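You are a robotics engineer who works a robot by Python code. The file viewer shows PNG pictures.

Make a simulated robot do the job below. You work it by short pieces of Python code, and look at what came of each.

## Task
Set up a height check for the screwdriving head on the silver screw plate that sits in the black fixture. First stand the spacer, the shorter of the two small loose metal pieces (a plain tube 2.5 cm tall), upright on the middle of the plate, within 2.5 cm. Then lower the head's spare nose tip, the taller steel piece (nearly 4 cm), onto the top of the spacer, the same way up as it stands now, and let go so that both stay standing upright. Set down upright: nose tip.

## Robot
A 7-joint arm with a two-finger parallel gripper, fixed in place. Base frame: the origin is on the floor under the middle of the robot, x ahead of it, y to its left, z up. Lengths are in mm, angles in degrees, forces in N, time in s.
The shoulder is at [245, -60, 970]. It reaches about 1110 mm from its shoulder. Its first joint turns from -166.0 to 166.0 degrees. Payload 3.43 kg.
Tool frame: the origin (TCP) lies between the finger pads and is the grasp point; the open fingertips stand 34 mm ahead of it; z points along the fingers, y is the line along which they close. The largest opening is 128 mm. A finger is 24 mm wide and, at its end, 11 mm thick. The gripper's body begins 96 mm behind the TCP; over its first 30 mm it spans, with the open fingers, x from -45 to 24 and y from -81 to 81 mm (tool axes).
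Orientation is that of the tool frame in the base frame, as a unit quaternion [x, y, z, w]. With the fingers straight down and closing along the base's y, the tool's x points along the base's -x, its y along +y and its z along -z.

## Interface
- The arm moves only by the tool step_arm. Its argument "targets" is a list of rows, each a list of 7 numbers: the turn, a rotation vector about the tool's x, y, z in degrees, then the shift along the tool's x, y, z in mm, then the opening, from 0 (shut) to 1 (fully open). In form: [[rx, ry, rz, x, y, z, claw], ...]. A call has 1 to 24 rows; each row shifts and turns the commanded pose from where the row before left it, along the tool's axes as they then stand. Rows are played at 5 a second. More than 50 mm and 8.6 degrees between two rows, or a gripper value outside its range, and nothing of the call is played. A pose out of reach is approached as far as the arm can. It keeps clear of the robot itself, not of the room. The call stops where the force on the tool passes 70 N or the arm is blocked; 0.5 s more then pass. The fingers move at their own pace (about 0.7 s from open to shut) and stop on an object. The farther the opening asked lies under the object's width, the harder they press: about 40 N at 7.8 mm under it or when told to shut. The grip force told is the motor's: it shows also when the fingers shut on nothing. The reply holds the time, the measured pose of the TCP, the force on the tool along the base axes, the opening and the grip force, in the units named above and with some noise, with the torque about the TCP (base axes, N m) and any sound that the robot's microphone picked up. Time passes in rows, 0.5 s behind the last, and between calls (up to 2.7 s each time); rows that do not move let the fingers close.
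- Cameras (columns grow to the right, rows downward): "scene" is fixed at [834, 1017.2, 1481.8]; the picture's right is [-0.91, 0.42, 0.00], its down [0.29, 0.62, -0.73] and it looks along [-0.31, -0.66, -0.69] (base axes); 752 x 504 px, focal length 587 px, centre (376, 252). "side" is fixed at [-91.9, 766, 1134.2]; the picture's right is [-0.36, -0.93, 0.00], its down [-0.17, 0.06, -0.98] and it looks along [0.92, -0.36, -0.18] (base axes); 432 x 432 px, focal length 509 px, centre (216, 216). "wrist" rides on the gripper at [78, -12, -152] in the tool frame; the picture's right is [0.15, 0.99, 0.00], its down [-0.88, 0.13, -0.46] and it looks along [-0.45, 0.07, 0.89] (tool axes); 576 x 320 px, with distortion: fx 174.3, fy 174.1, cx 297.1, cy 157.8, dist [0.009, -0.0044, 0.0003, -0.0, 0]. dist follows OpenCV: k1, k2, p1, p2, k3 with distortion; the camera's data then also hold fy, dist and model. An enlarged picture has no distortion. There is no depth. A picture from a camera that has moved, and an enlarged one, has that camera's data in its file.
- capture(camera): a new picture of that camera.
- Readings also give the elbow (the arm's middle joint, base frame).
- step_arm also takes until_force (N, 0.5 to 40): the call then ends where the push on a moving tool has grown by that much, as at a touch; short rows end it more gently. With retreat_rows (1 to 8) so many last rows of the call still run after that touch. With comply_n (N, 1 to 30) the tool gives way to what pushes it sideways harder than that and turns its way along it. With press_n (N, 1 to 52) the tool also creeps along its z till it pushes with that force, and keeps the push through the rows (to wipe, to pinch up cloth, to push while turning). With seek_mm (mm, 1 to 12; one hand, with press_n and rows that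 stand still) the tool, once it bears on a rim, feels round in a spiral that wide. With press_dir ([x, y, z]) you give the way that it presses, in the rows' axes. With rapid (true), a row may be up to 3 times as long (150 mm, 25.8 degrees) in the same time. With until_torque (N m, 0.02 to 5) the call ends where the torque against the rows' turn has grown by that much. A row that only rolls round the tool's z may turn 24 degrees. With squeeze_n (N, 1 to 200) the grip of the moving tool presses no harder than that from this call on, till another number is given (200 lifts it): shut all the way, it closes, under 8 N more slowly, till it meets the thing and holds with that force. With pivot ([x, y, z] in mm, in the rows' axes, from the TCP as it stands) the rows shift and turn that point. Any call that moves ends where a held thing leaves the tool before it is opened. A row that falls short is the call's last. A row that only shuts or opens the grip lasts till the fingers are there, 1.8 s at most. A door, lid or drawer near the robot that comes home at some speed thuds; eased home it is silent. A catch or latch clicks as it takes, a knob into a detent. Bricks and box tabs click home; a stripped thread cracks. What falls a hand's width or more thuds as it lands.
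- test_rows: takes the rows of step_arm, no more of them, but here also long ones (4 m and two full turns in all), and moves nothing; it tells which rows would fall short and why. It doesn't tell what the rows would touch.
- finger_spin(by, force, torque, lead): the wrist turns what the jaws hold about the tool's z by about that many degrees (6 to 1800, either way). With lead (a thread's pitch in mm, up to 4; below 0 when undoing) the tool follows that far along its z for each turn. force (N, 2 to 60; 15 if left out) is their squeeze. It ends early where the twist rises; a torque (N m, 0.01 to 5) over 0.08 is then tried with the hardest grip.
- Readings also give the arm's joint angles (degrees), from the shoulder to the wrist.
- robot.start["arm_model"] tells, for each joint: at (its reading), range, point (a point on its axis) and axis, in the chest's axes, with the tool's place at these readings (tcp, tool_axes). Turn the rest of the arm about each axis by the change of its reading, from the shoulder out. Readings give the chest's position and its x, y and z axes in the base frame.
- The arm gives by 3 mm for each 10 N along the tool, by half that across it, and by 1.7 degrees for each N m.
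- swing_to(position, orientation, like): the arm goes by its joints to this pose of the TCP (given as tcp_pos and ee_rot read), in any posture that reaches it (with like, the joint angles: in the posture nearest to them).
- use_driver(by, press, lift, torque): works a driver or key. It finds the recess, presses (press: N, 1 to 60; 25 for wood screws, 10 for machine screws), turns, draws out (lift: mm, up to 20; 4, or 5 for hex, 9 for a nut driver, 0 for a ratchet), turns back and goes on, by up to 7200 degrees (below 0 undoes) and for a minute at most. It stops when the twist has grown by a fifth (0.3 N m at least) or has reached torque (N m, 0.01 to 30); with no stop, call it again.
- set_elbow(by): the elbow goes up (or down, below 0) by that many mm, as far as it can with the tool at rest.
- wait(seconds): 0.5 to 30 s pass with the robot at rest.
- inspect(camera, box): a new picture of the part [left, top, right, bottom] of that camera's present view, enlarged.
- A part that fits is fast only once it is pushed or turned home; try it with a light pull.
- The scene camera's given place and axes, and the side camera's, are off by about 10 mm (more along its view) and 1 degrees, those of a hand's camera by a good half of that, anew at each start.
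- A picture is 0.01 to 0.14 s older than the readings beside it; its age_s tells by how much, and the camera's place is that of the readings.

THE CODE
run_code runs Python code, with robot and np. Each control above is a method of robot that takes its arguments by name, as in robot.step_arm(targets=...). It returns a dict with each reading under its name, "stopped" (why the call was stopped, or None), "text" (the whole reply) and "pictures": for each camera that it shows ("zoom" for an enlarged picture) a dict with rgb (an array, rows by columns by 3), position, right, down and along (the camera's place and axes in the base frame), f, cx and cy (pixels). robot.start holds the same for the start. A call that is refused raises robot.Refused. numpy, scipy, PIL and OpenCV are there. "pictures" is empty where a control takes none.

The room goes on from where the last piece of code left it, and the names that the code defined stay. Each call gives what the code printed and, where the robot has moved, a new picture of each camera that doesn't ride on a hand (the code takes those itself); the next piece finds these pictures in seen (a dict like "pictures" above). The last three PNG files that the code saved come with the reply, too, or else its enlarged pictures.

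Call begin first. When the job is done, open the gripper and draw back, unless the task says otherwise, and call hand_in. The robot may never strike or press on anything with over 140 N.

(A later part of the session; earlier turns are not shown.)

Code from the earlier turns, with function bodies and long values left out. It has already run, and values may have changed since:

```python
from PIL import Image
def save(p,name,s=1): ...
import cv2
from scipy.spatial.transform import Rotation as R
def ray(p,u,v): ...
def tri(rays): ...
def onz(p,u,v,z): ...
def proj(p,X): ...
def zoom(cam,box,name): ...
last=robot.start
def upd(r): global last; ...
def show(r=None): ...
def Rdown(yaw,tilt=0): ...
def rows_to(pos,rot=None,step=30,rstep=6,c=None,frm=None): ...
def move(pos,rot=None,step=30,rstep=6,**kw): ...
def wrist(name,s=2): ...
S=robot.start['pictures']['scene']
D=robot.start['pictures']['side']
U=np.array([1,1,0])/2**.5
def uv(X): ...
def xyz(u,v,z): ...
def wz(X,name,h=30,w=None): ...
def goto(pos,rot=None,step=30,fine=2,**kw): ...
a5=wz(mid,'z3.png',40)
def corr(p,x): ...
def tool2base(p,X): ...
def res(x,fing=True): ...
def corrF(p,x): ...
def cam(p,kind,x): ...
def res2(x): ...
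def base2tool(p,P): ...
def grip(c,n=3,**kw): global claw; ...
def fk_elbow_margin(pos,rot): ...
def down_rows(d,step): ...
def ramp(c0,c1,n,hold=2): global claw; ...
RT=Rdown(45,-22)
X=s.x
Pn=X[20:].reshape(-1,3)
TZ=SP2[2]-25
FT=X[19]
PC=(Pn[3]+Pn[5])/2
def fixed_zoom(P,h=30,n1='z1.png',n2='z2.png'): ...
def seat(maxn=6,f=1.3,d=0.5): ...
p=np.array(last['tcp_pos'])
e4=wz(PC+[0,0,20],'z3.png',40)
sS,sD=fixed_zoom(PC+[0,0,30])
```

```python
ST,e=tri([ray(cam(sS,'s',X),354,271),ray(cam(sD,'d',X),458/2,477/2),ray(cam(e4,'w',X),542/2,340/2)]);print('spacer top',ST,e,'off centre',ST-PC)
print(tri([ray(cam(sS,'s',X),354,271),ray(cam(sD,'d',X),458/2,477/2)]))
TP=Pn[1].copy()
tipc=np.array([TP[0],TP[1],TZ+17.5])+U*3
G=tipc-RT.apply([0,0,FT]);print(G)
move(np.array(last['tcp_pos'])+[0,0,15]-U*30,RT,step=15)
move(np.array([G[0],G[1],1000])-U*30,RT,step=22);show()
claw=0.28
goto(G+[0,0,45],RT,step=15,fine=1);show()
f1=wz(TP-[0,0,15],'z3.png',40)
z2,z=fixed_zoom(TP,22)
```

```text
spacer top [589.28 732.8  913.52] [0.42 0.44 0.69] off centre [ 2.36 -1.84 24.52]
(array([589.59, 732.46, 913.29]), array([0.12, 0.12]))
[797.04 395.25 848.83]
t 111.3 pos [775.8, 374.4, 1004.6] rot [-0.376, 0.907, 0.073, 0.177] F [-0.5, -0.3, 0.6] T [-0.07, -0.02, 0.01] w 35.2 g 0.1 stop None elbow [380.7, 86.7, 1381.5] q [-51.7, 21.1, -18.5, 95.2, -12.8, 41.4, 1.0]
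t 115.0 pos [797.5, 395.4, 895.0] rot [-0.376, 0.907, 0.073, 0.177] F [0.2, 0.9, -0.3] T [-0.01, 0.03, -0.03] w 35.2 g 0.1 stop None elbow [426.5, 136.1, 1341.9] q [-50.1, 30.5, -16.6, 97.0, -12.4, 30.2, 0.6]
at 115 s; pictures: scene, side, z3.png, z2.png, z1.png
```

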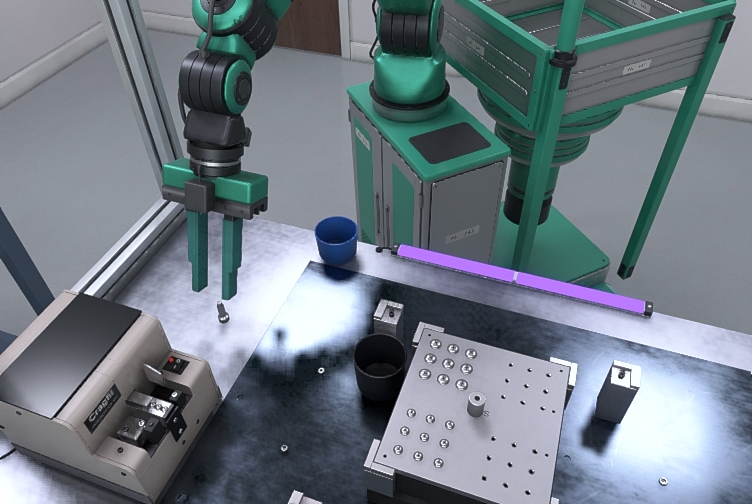

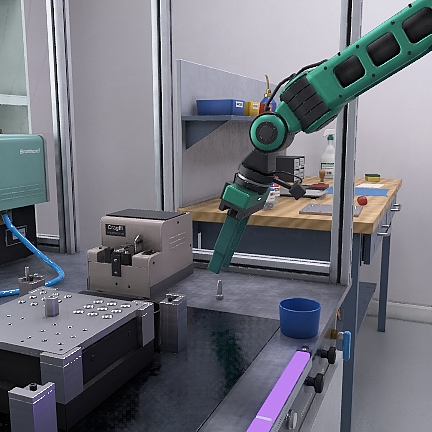

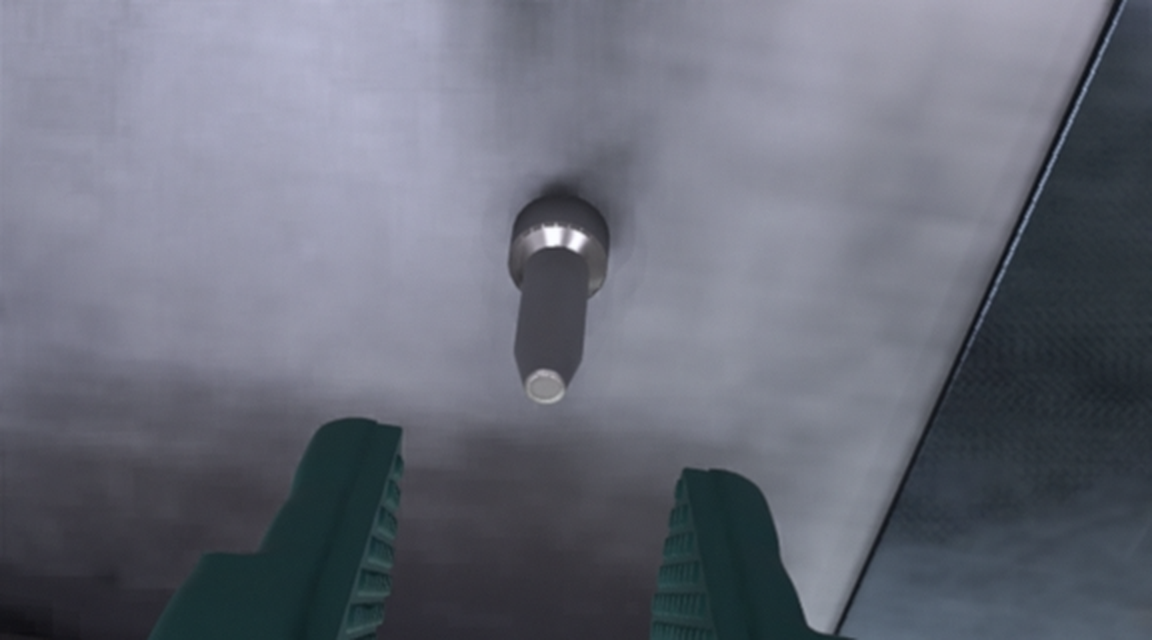

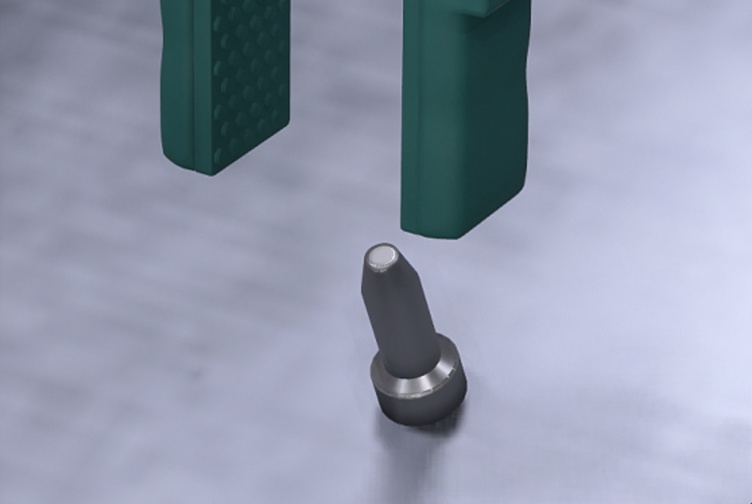

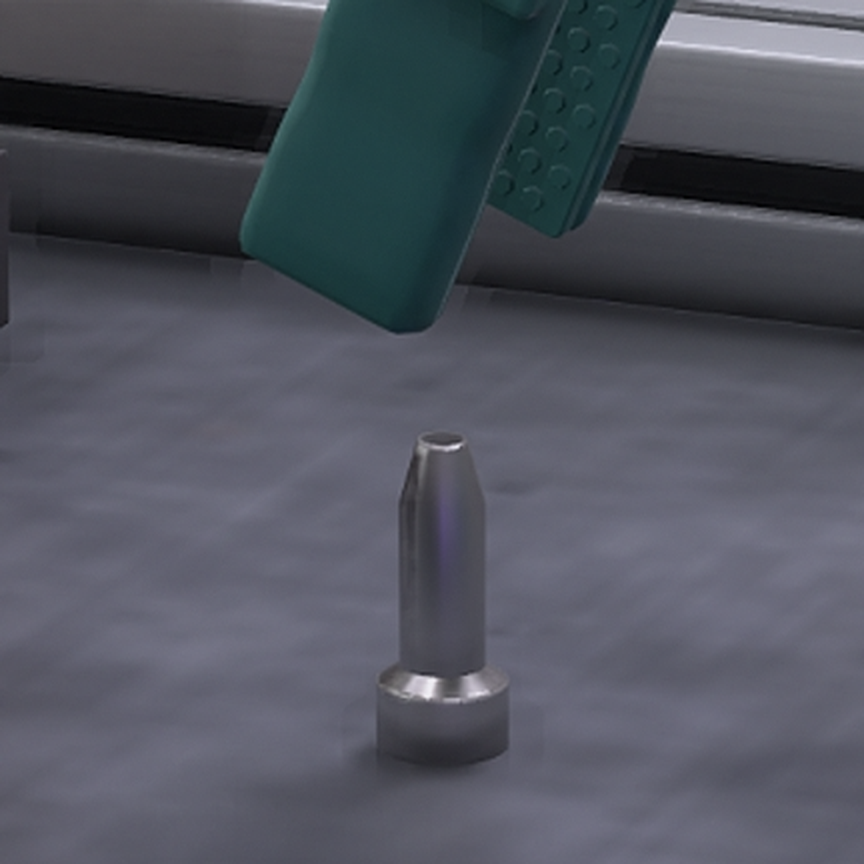

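```python
P=onz(cam(f1,'w',X),545/2,386/2,TP[2]);print(P,TP)
goto(G,RT,step=4,fine=1,until_force=5);show()
upd(robot.wait(seconds=1));show()
f2=wz(TP-[0,0,15],'z3.png',40)
z2,z=fixed_zoom(TP-[0,0,10],22)
```

```text
[803.34 400.93 837.59] [803.74 401.94 837.59]
t 119.4 pos [796.5, 394.7, 849.5] rot [-0.376, 0.907, 0.073, 0.177] F [-0.5, 0.7, -0.5] T [-0.03, 0.0, 0.02] w 35.2 g 0.1 stop None elbow [437.4, 151.5, 1324.0] q [-50.6, 33.9, -17.8, 98.9, -13.3, 24.9, 0.7]
t 120.4 pos [796.5, 394.7, 849.5] rot [-0.376, 0.907, 0.073, 0.177] F [0.1, -0.5, -0.1] T [-0.01, 0.0, 0.03] w 35.2 g 0.0 stop None elbow [437.4, 151.5, 1324.0] q [-50.6, 33.9, -17.8, 98.9, -13.3, 24.9, 0.7]
at 120 s; pictures: scene, side, z3.png, z2.png, z1.png
```

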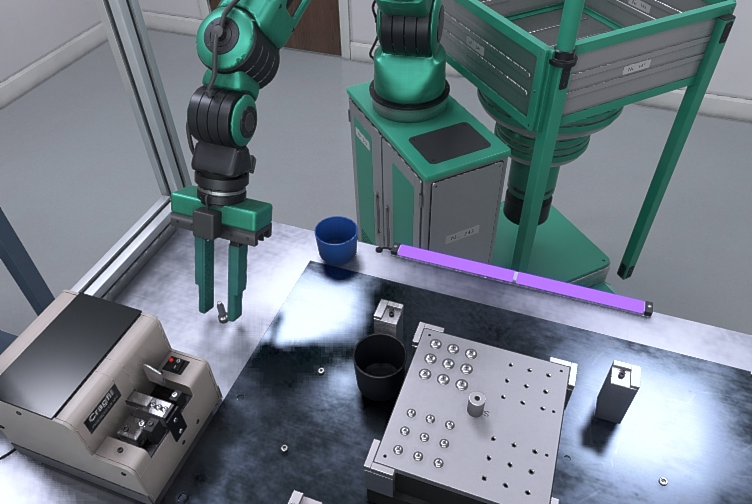

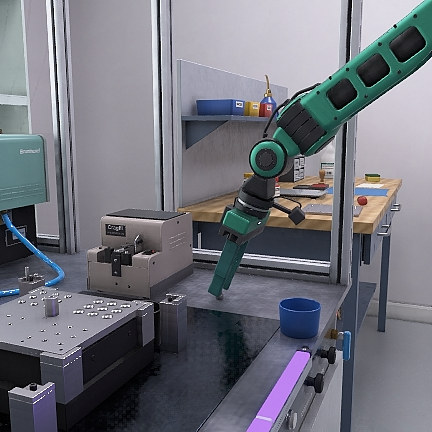

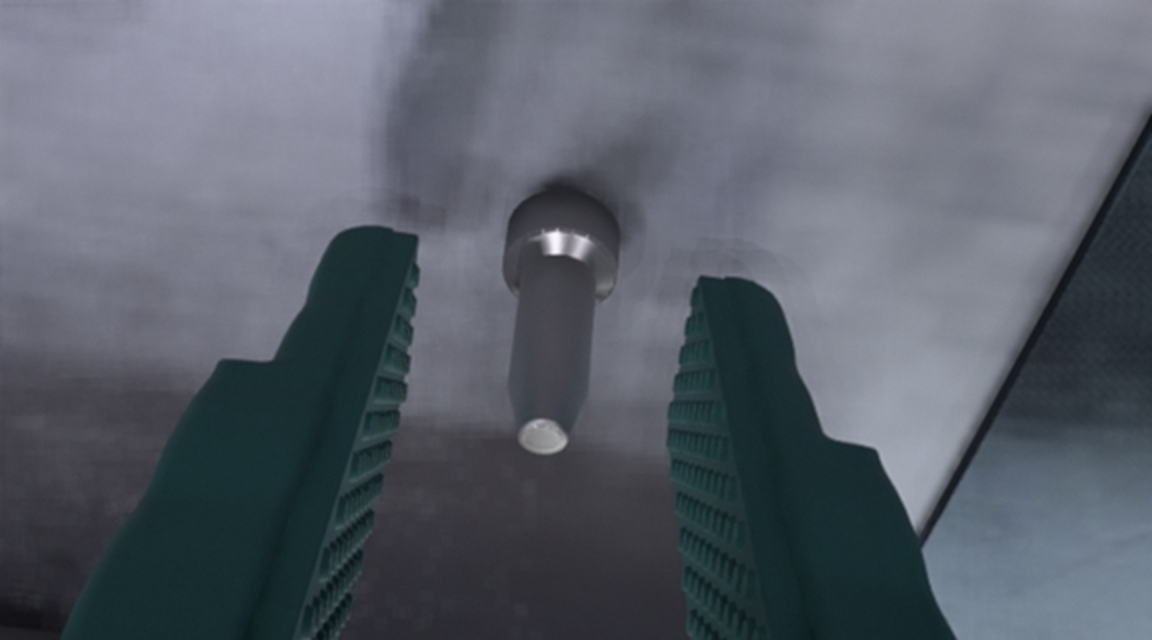

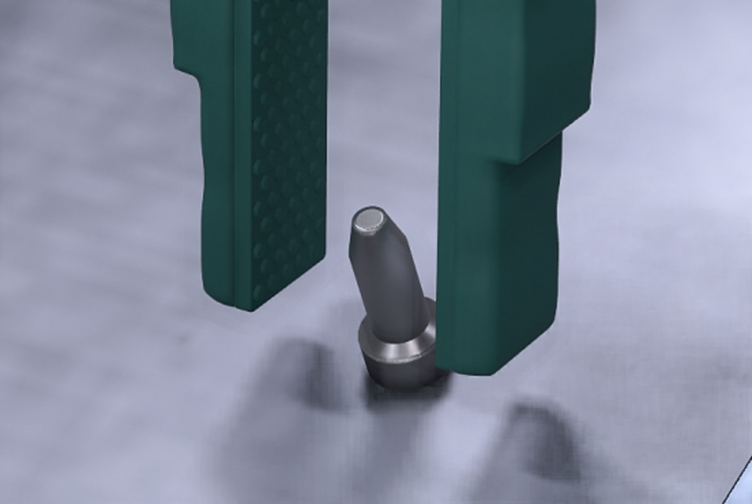

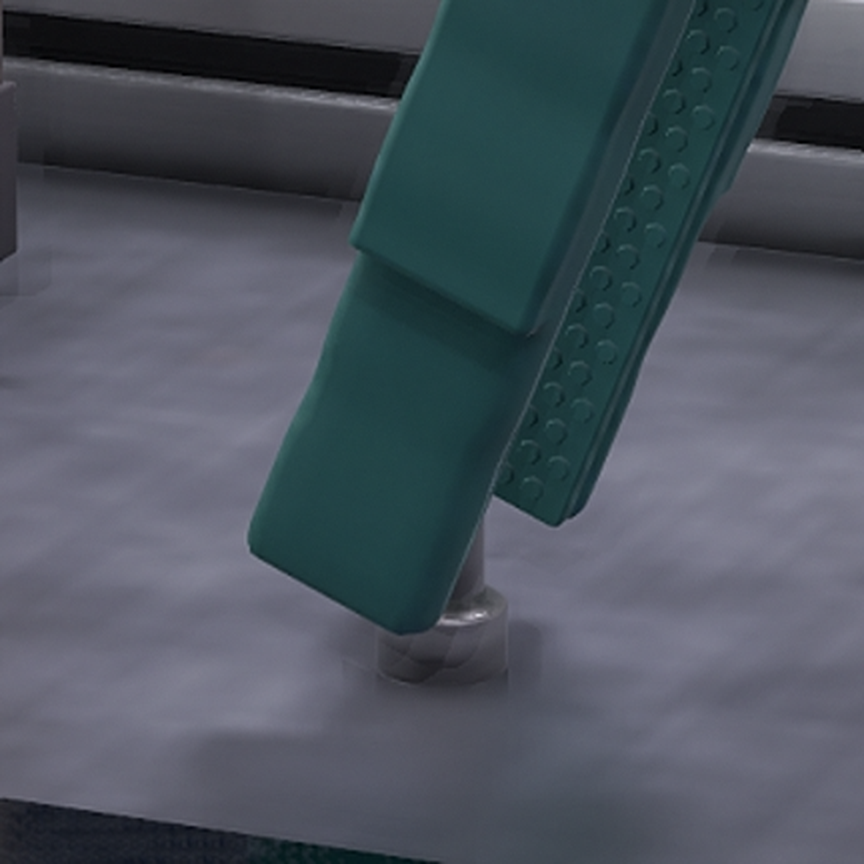

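```python
P=onz(cam(f2,'w',X),543/2,437/2,TP[2]);t=base2tool(f2,P);print(P,t)
upd(robot.step_arm(targets=[[0,0,0,0,float(np.clip(t[1],-1,1)),0.5,claw]]))
grip(0.14,3);show()
f3=wz(TP-[0,0,15],'z1.png',30)
grip(0.0,8,squeeze_n=6);show()
grip(0.0,4,squeeze_n=20);show()
upd(robot.wait(seconds=0.5));show()
f4=wz(TP-[0,0,15],'z3.png',30)
g2=(np.array(last['tcp_pos']),R.from_quat(last['ee_rot']))
z2,z=fixed_zoom(TP-[0,0,10],22,n1='z4.png')
```

```text
[803.84 402.61 837.59] [-5.52  0.41 15.08]
t 122.4 pos [796.3, 394.9, 848.9] rot [-0.376, 0.907, 0.074, 0.175] F [0.1, 0.4, 0.1] T [-0.01, -0.05, -0.03] w 18.1 g 0.1 stop None elbow [438.7, 155.0, 1323.8] q [-50.4, 34.0, -17.7, 98.8, -13.4, 25.1, 0.7]
t 125.0 pos [797.5, 397.0, 847.9] rot [-0.373, 0.908, 0.071, 0.177] F [0.8, -0.5, -0.6] T [0.0, -0.02, -0.02] w 9.5 g 13.1 stop None elbow [437.8, 155.3, 1326.7] q [-50.7, 34.0, -17.7, 98.8, -13.0, 25.1, 1.0]
t 125.9 pos [797.7, 395.3, 848.8] rot [-0.374, 0.908, 0.072, 0.176] F [-0.7, 0.5, -0.3] T [-0.02, 0.0, 0.02] w 9.4 g 25.2 stop None elbow [436.8, 152.1, 1325.4] q [-50.6, 34.0, -17.7, 98.7, -13.1, 25.2, 1.0]
t 126.4 pos [797.6, 395.4, 848.7] rot [-0.374, 0.908, 0.072, 0.176] F [0.9, 0.4, -0.3] T [-0.01, -0.04, -0.01] w 9.4 g 25.2 stop None elbow [436.8, 152.1, 1325.4] q [-50.6, 34.0, -17.7, 98.7, -13.1, 25.2, 1.0]
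at 126 s; pictures: scene, side, z3.png, z2.png, z4.png
```

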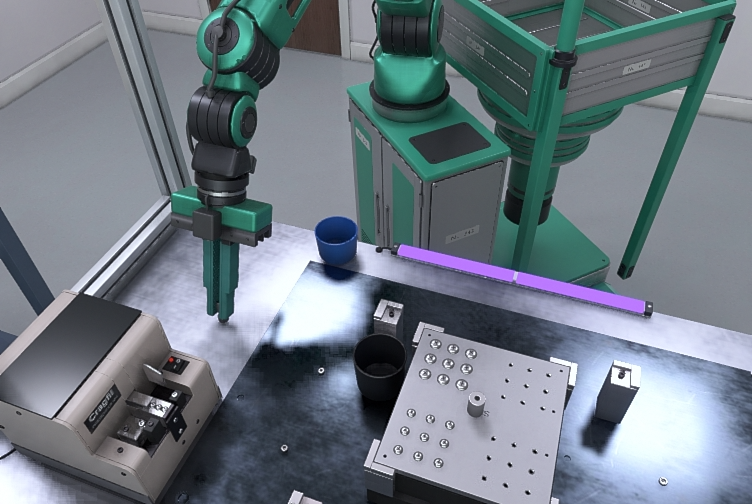

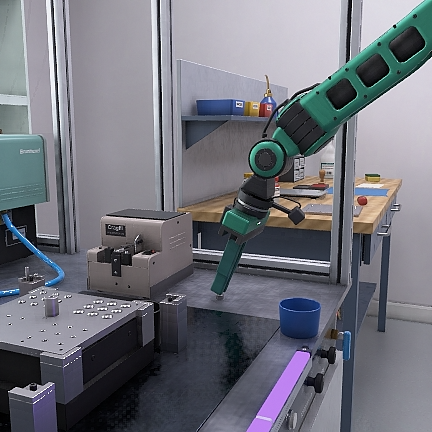

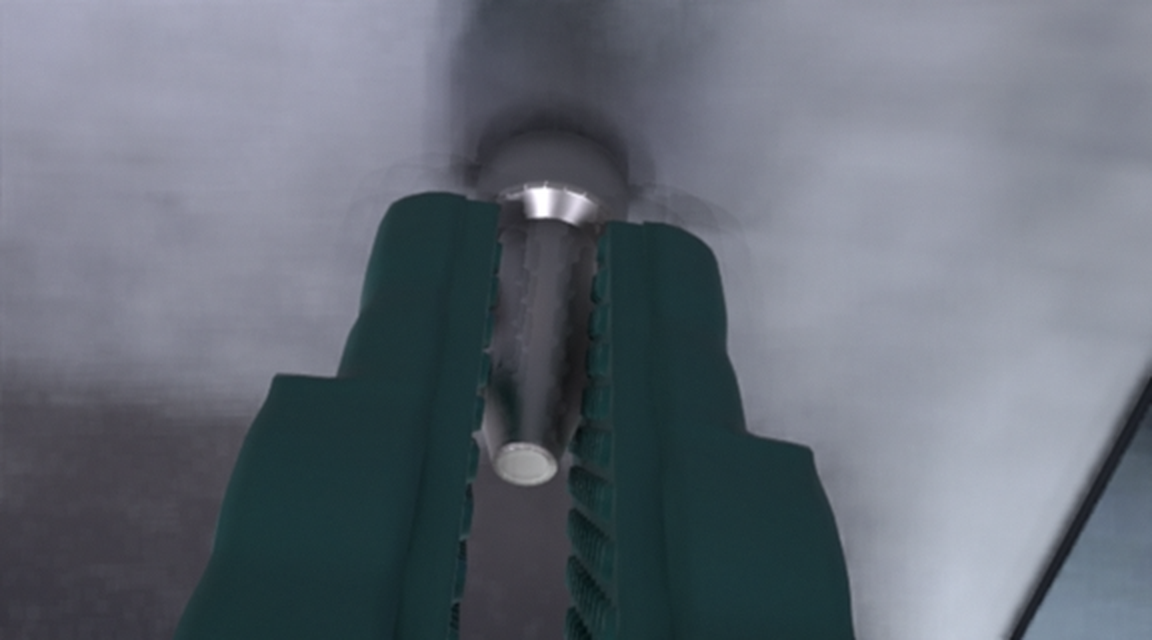

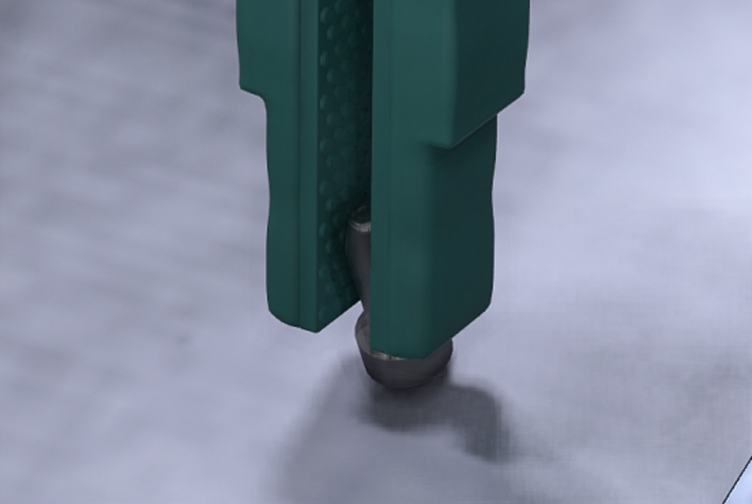

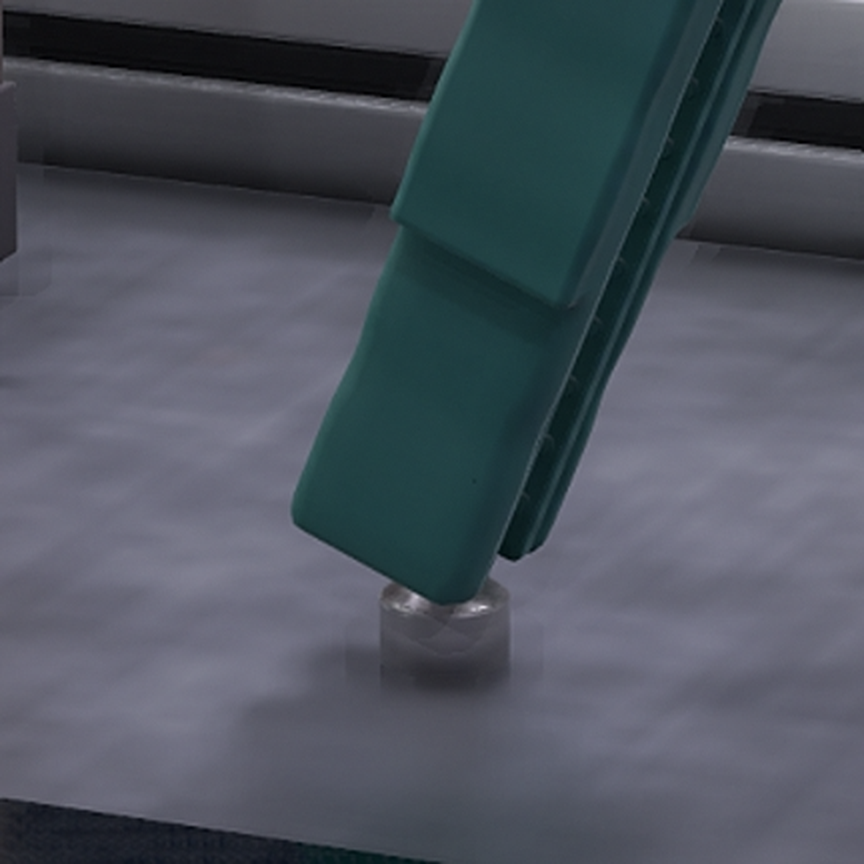

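```python
Pt=onz(cam(f4,'w',X),526/2,464/2,TP[2]);tt=base2tool(f4,Pt);print(Pt,tt)
tb=base2tool(f4,np.array([Pt[0],Pt[1],TZ]));print('bottom in tool',tb)
p=g2[0]
move(p+[0,0,25],RT,step=5);move(p+[0,0,165],RT,step=18);upd(robot.wait(seconds=0.5));show()
def cur(): return {'tcp':np.array(last['tcp_pos']),'rot':last['ee_rot']}
f5=wz(tool2base(cur(),(tt+tb)/2),'z4.png',30)
T=ST-RT.apply(tb);print('place tcp',T)
print(robot.test_rows(targets=rows_to([T[0],T[1],1012],RT,step=20))['text'])
move([T[0],T[1],1012],RT,step=20);show()
goto(T+[0,0,18],RT,step=6,fine=1);show()
h1=wz(ST+[0,0,15],'z3.png',36)
hS,hD=fixed_zoom(ST+[0,0,10],30)
```

```text
[803.41 401.35 837.59] [-3.57  0.15 13.41]
bottom in tool [10.29  0.18 47.85]
t 130.6 pos [797.2, 395.3, 1014.0] rot [-0.374, 0.908, 0.072, 0.176] F [1.3, 0.5, -0.5] T [-0.01, 0.01, -0.01] w 9.4 g 24.8 stop None elbow [398.3, 105.1, 1370.1] q [-49.7, 24.2, -16.4, 88.4, -13.5, 44.9, 2.7]
place tcp [583.48 726.75 961.73]
every row is in reach
t 135.0 pos [581.6, 725.9, 1012.9] rot [-0.376, 0.907, 0.075, 0.177] F [-0.9, 0.5, -0.3] T [-0.01, -0.01, 0.0] w 9.4 g 24.7 stop None elbow [341.9, 285.0, 1256.0] q [-75.5, 46.2, -10.5, 50.8, 4.4, 62.8, 20.2]
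t 137.3 pos [583.9, 726.5, 979.9] rot [-0.375, 0.907, 0.073, 0.176] F [0.0, -1.2, -1.1] T [0.0, -0.01, 0.0] w 9.4 g 25.4 stop None elbow [343.8, 291.1, 1249.4] q [-75.4, 47.0, -10.1, 53.9, 4.6, 59.1, 20.3]
at 137 s; pictures: scene, side, z3.png, z2.png, z1.png
```

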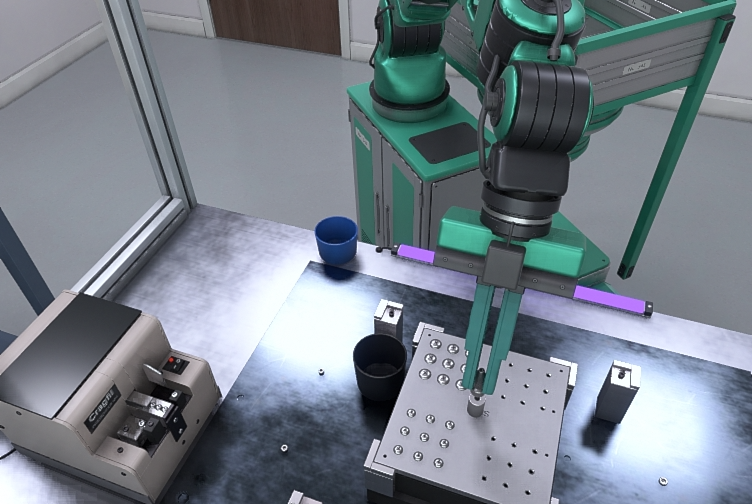

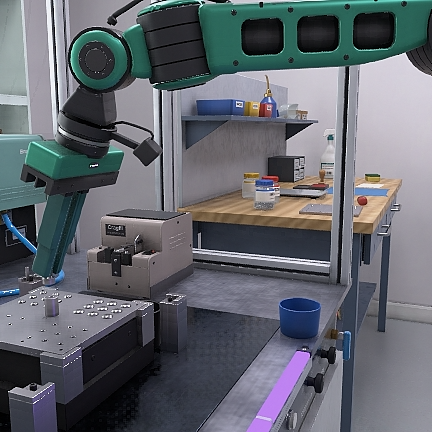

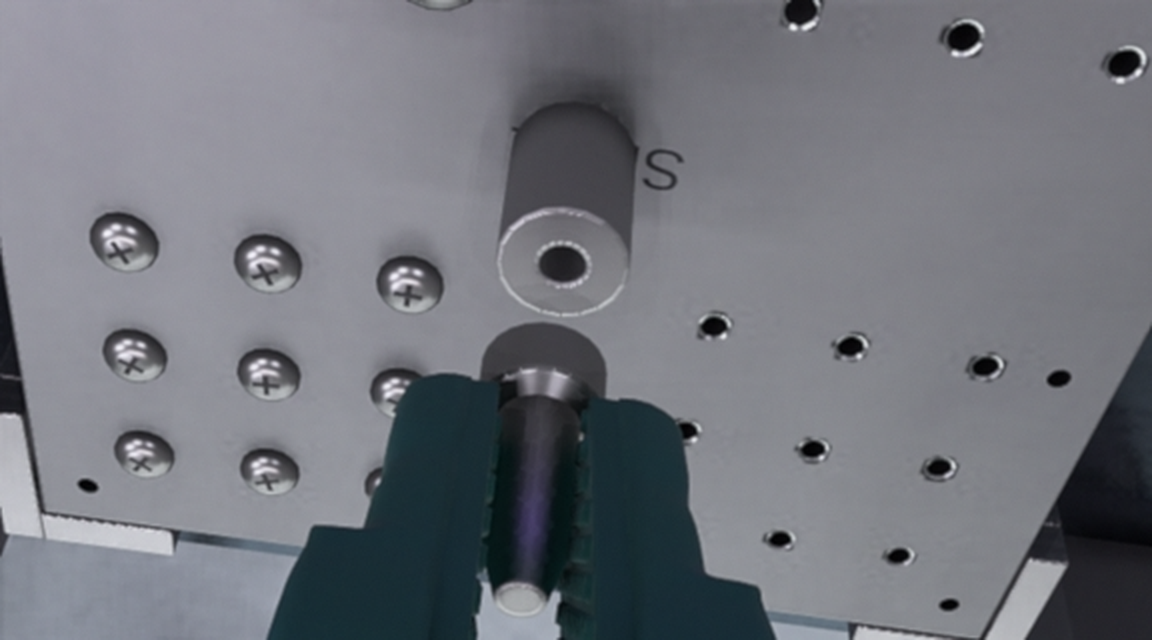

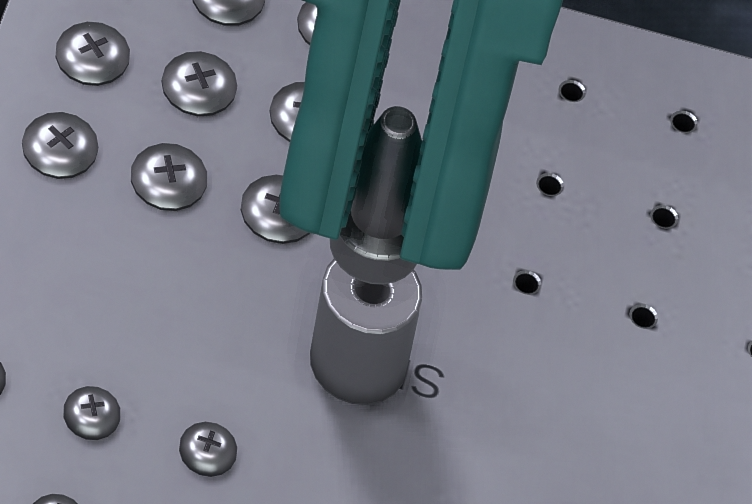

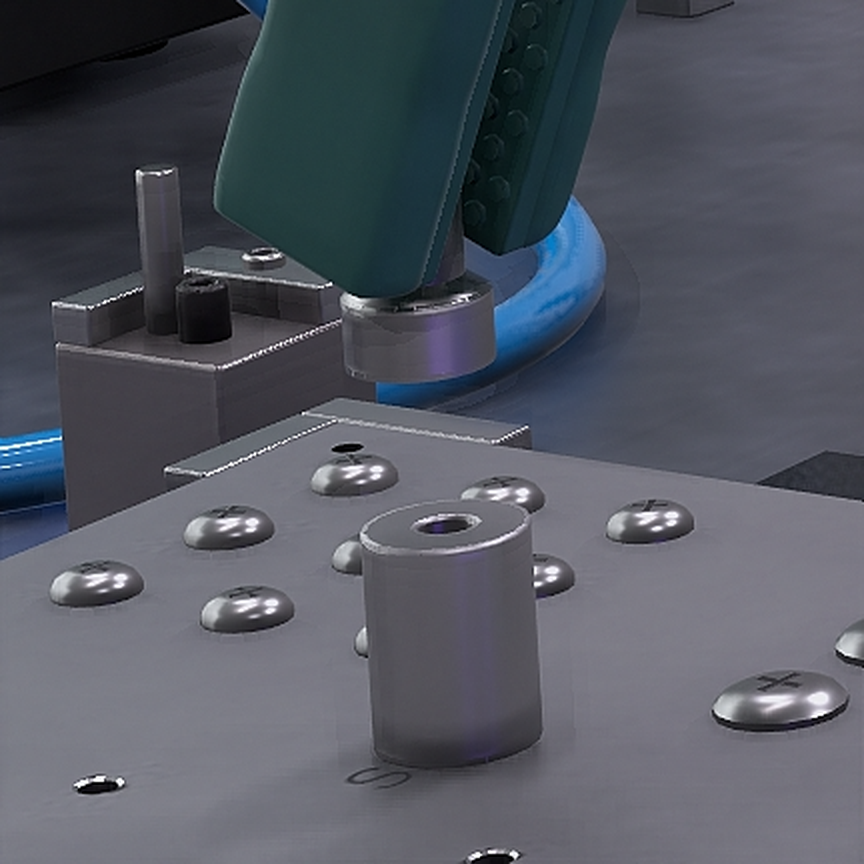

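```python
cs,cd,cw=cam(hS,'s',X),cam(hD,'d',X),cam(h1,'w',X)
STn,e=tri([ray(cs,372,291),ray(cd,446/2,525/2)]);print('spacer',STn,e, 'wrist sees',onz(cw,564/2,262/2,STn[2]))
NB,e=tri([ray(cs,373,247),ray(cd,420/2,359/2)]);print('nose bottom',NB,e,'diff',uv(NB-STn))
NT=onz(cs,398,122,NB[2]+37.2);print('nose top by scene',NT,uv(NT-STn))
NTw=onz(cw,521/2,599/2,NB[2]+37.2);print('nose top by wrist',NTw,uv(NTw-onz(cw,564/2,262/2,STn[2])))
print('model',tool2base(h1,tb),tool2base(h1,tt))
def overlay(p,c,circles,name,s=2):
    im=cv2.resize(p['rgb'],None,fx=s,fy=s,interpolation=cv2.INTER_CUBIC)
    for C,r_,col in circles:
        pts=np.array([proj(c,C+r_*np.array([np.cos(a),np.sin(a),0]))*s for a in np.linspace(0,2*np.pi,40)])
        for q in pts: cv2.circle(im,(int(round(q[0])),int(round(q[1]))),1,col,-1)
    Image.fromarray(im).save(name)
circ=[(STn,9,(255,0,0)),(NB,8,(0,255,0)),(NB+[0,0,8],8,(255,255,0)),(NB+[0,0,37.2],2.8,(255,255,0))]
overlay(hS,cs,circ,'z2.png');overlay(hD,cd,circ,'z1.png');overlay(h1,cw,circ,'z3.png')
```

```text
spacer [589.74 732.6  913.17] [0.28 0.28] wrist sees [589.08 732.97 913.17]
nose bottom [592.92 734.24 931.58] [0.23 0.23] diff [ 3.41 -1.09 18.41]
nose top by scene [592.67 734.3  968.78] [ 3.28 -0.87 55.61]
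nose top by wrist [592.43 734.97 968.78] [ 3.78 -0.95 55.61]
model [589.68 732.55 931.68] [589.69 732.49 968.8 ]
at 137 s; pictures: z2.png, z1.png, z3.png
```

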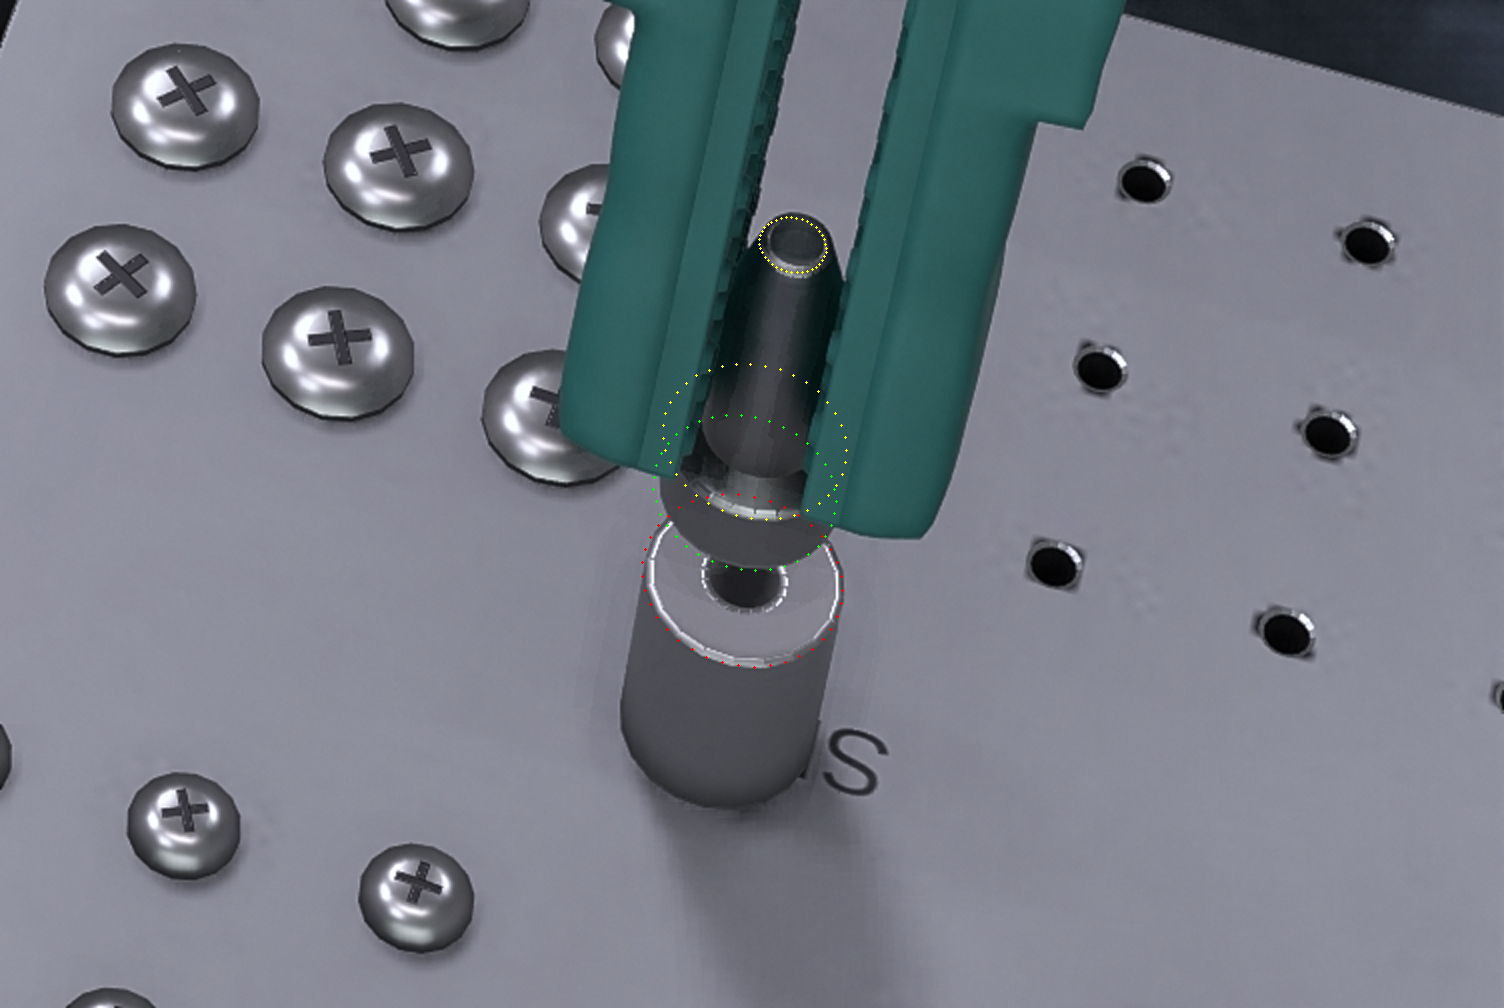

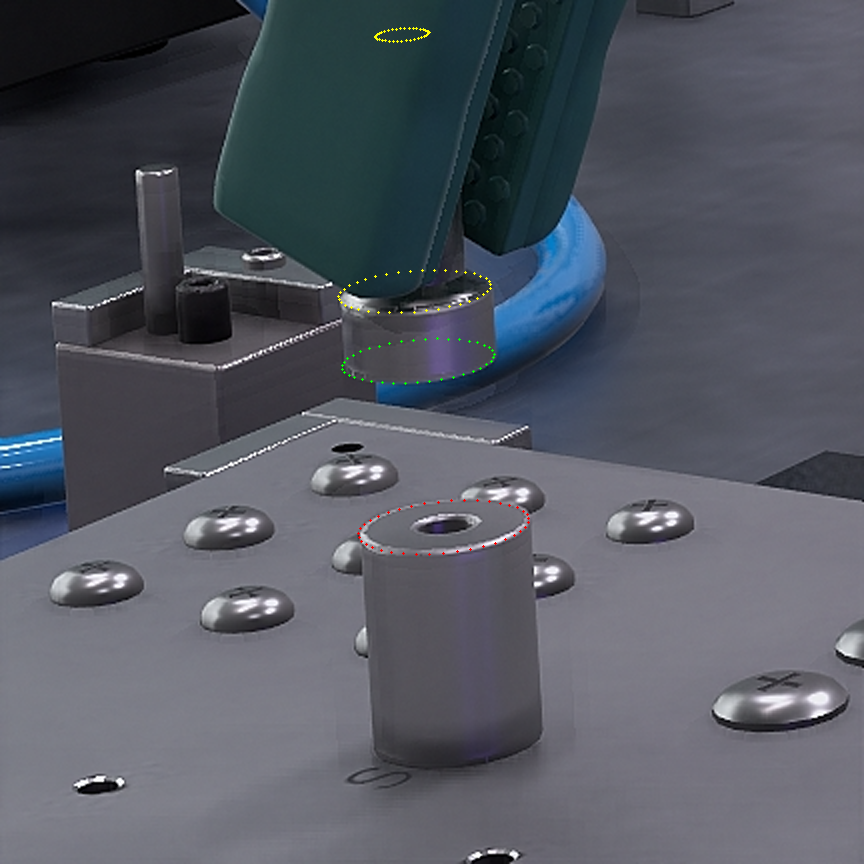

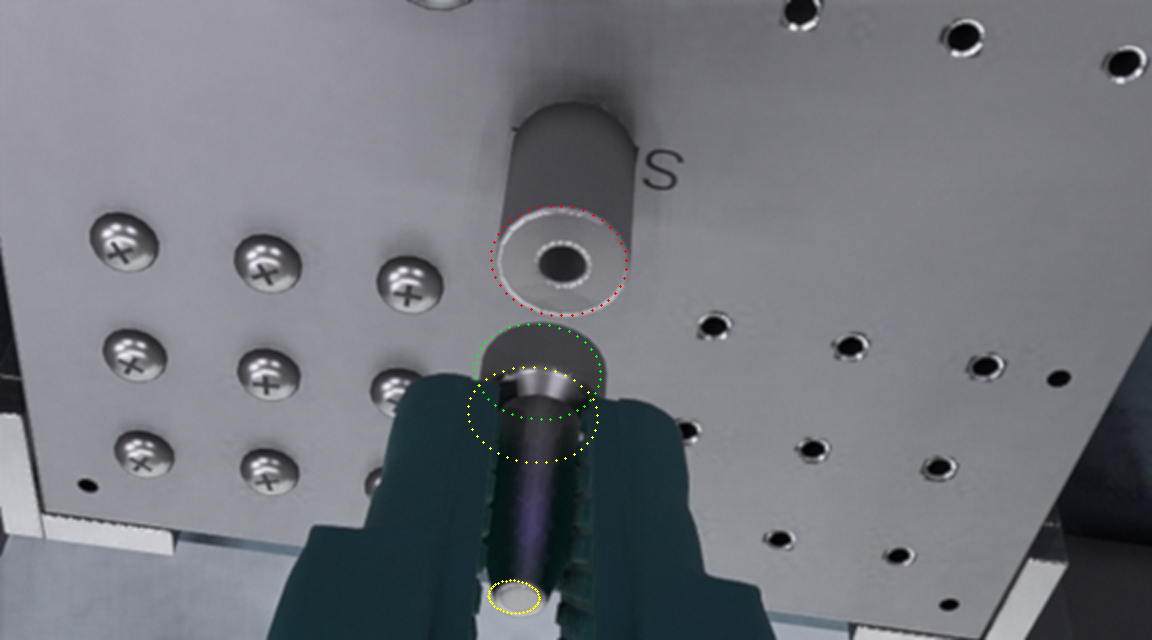

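```python
for n,p in [('f2',f2),('f4',f4),('f5',f5),('h1',h1),('e4',e4),('a5',a5)]:
    print(n,base2tool(p,p['position']),R.from_quat(p['rot']).inv().apply(p['along'])*100,p['f'],p['cx'],p['cy'])
for n,p,(u,v) in [('f4',f4,(526,464)),('h1',h1,(521,599))]:
    print(n,(u/2-p['cx'])/p['f']*174,(v/2-p['cy'])/p['f']*174)
for i in range(3):
    upd(robot.wait(seconds=0.7));show()
hS,hD=fixed_zoom(ST+[0,0,10],30)
save(f5,'z3.png',2)
```

```text
f2 [  76.81  -11.69 -151.01] [-45.08   6.58  89.01] 696.6 288.2 211.0
f4 [  78.55  -11.17 -150.38] [-45.07   6.44  89.03] 928.7 288.4 217.3
f5 [  76.33  -11.09 -151.54] [-45.19   6.72  88.95] 928.7 288.4 244.4
h1 [  76.55  -12.06 -151.34] [-45.19   6.82  88.94] 773.8 281.8 287.9
e4 [  76.78  -12.62 -152.66] [-44.96   6.79  89.07] 697.3 276.2 319.2
a5 [  77.13  -11.64 -152.6 ] [-45.11   6.78  88.99] 697.3 304.2 139.1
f4 -4.758910304727033 2.754172499192417
h1 -4.789609718273459 2.6084259498578497
t 138.0 pos [583.9, 726.5, 979.9] rot [-0.375, 0.907, 0.073, 0.176] F [0.9, 0.8, -0.6] T [0.01, 0.01, 0.0] w 9.4 g 24.6 stop None elbow [343.8, 291.1, 1249.4] q [-75.4, 47.0, -10.1, 53.9, 4.6, 59.1, 20.3]
t 138.7 pos [583.9, 726.5, 979.9] rot [-0.375, 0.907, 0.073, 0.176] F [0.1, 1.1, -0.2] T [-0.02, 0.01, 0.01] w 9.4 g 25.0 stop None elbow [343.8, 291.1, 1249.4] q [-75.4, 47.0, -10.1, 53.9, 4.6, 59.1, 20.3]
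t 139.4 pos [583.9, 726.5, 979.9] rot [-0.375, 0.907, 0.073, 0.176] F [0.5, 0.3, -0.2] T [0.0, 0.0, -0.02] w 9.4 g 25.1 stop None elbow [343.8, 291.1, 1249.4] q [-75.4, 47.0, -10.1, 53.9, 4.6, 59.1, 20.2]
at 139 s; pictures: scene, side, z2.png, z1.png, z3.png
```

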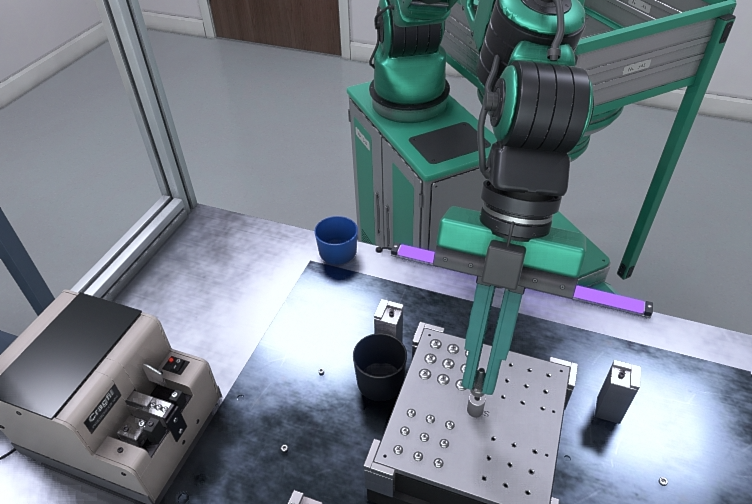

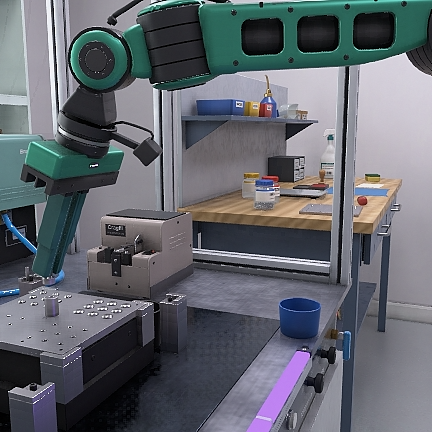

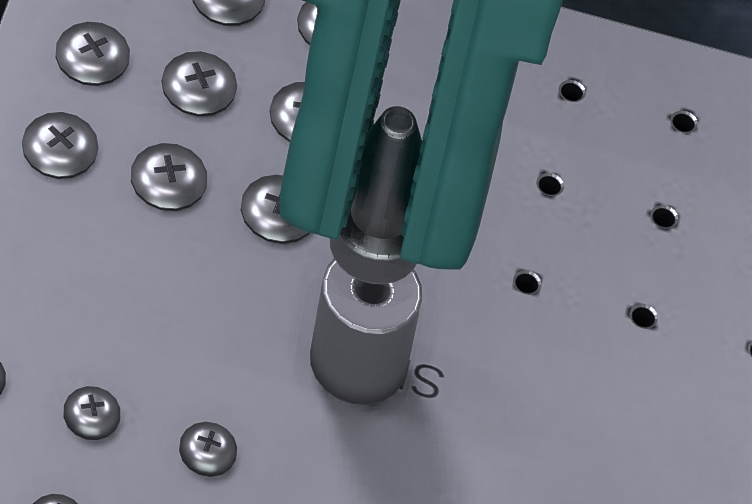

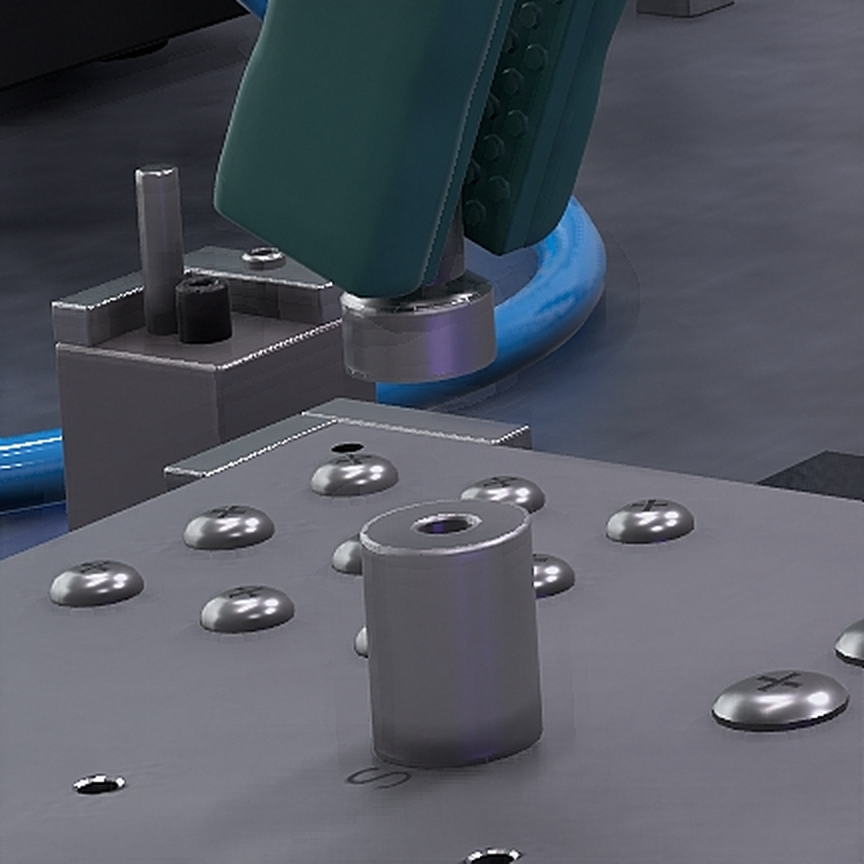

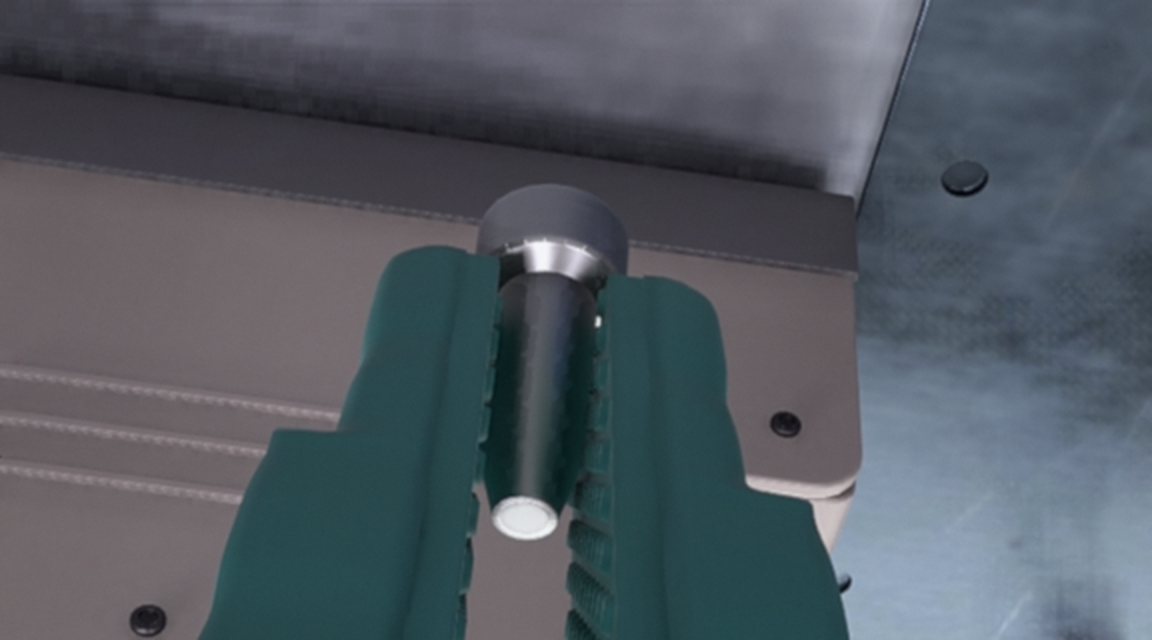

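```python
def shift(d,step=2,hold=2,**kw):
    d=np.array(d,float);n=int(max(1,np.ceil(np.linalg.norm(d)/step)));dv=RT.inv().apply(d/n)
    return upd(robot.step_arm(targets=[[0,0,0,float(dv[0]),float(dv[1]),float(dv[2]),claw]]*n+[[0,0,0,0,0,0,claw]]*hold,**kw))
shift(xyz(-3.4,1.0,-13));upd(robot.wait(seconds=1));show()
def look():
    global hS,hD,h1,cs,cd,cw
    h1=wz(ST+[0,0,15],'z3.png',36);hS,hD=fixed_zoom(ST+[0,0,10],30)
    cs,cd,cw=cam(hS,'s',X),cam(hD,'d',X),cam(h1,'w',X)
look()
circ=[(STn,9,(255,0,0)),(STn+[0,0,5.4],8,(0,255,0)),(STn+[0,0,5.4+37.2],2.8,(255,255,0))]
overlay(hS,cs,circ,'z2.png');overlay(hD,cd,circ,'z1.png')
```

```text
t 142.2 pos [580.2, 725.5, 968.2] rot [-0.375, 0.907, 0.073, 0.176] F [-0.2, 0.5, -0.6] T [-0.01, 0.0, 0.01] w 9.4 g 25.1 stop None elbow [340.9, 288.0, 1248.5] q [-75.7, 47.0, -9.9, 55.7, 4.9, 57.3, 20.4]
at 142 s; pictures: scene, side, z3.png, z2.png, z1.png
```

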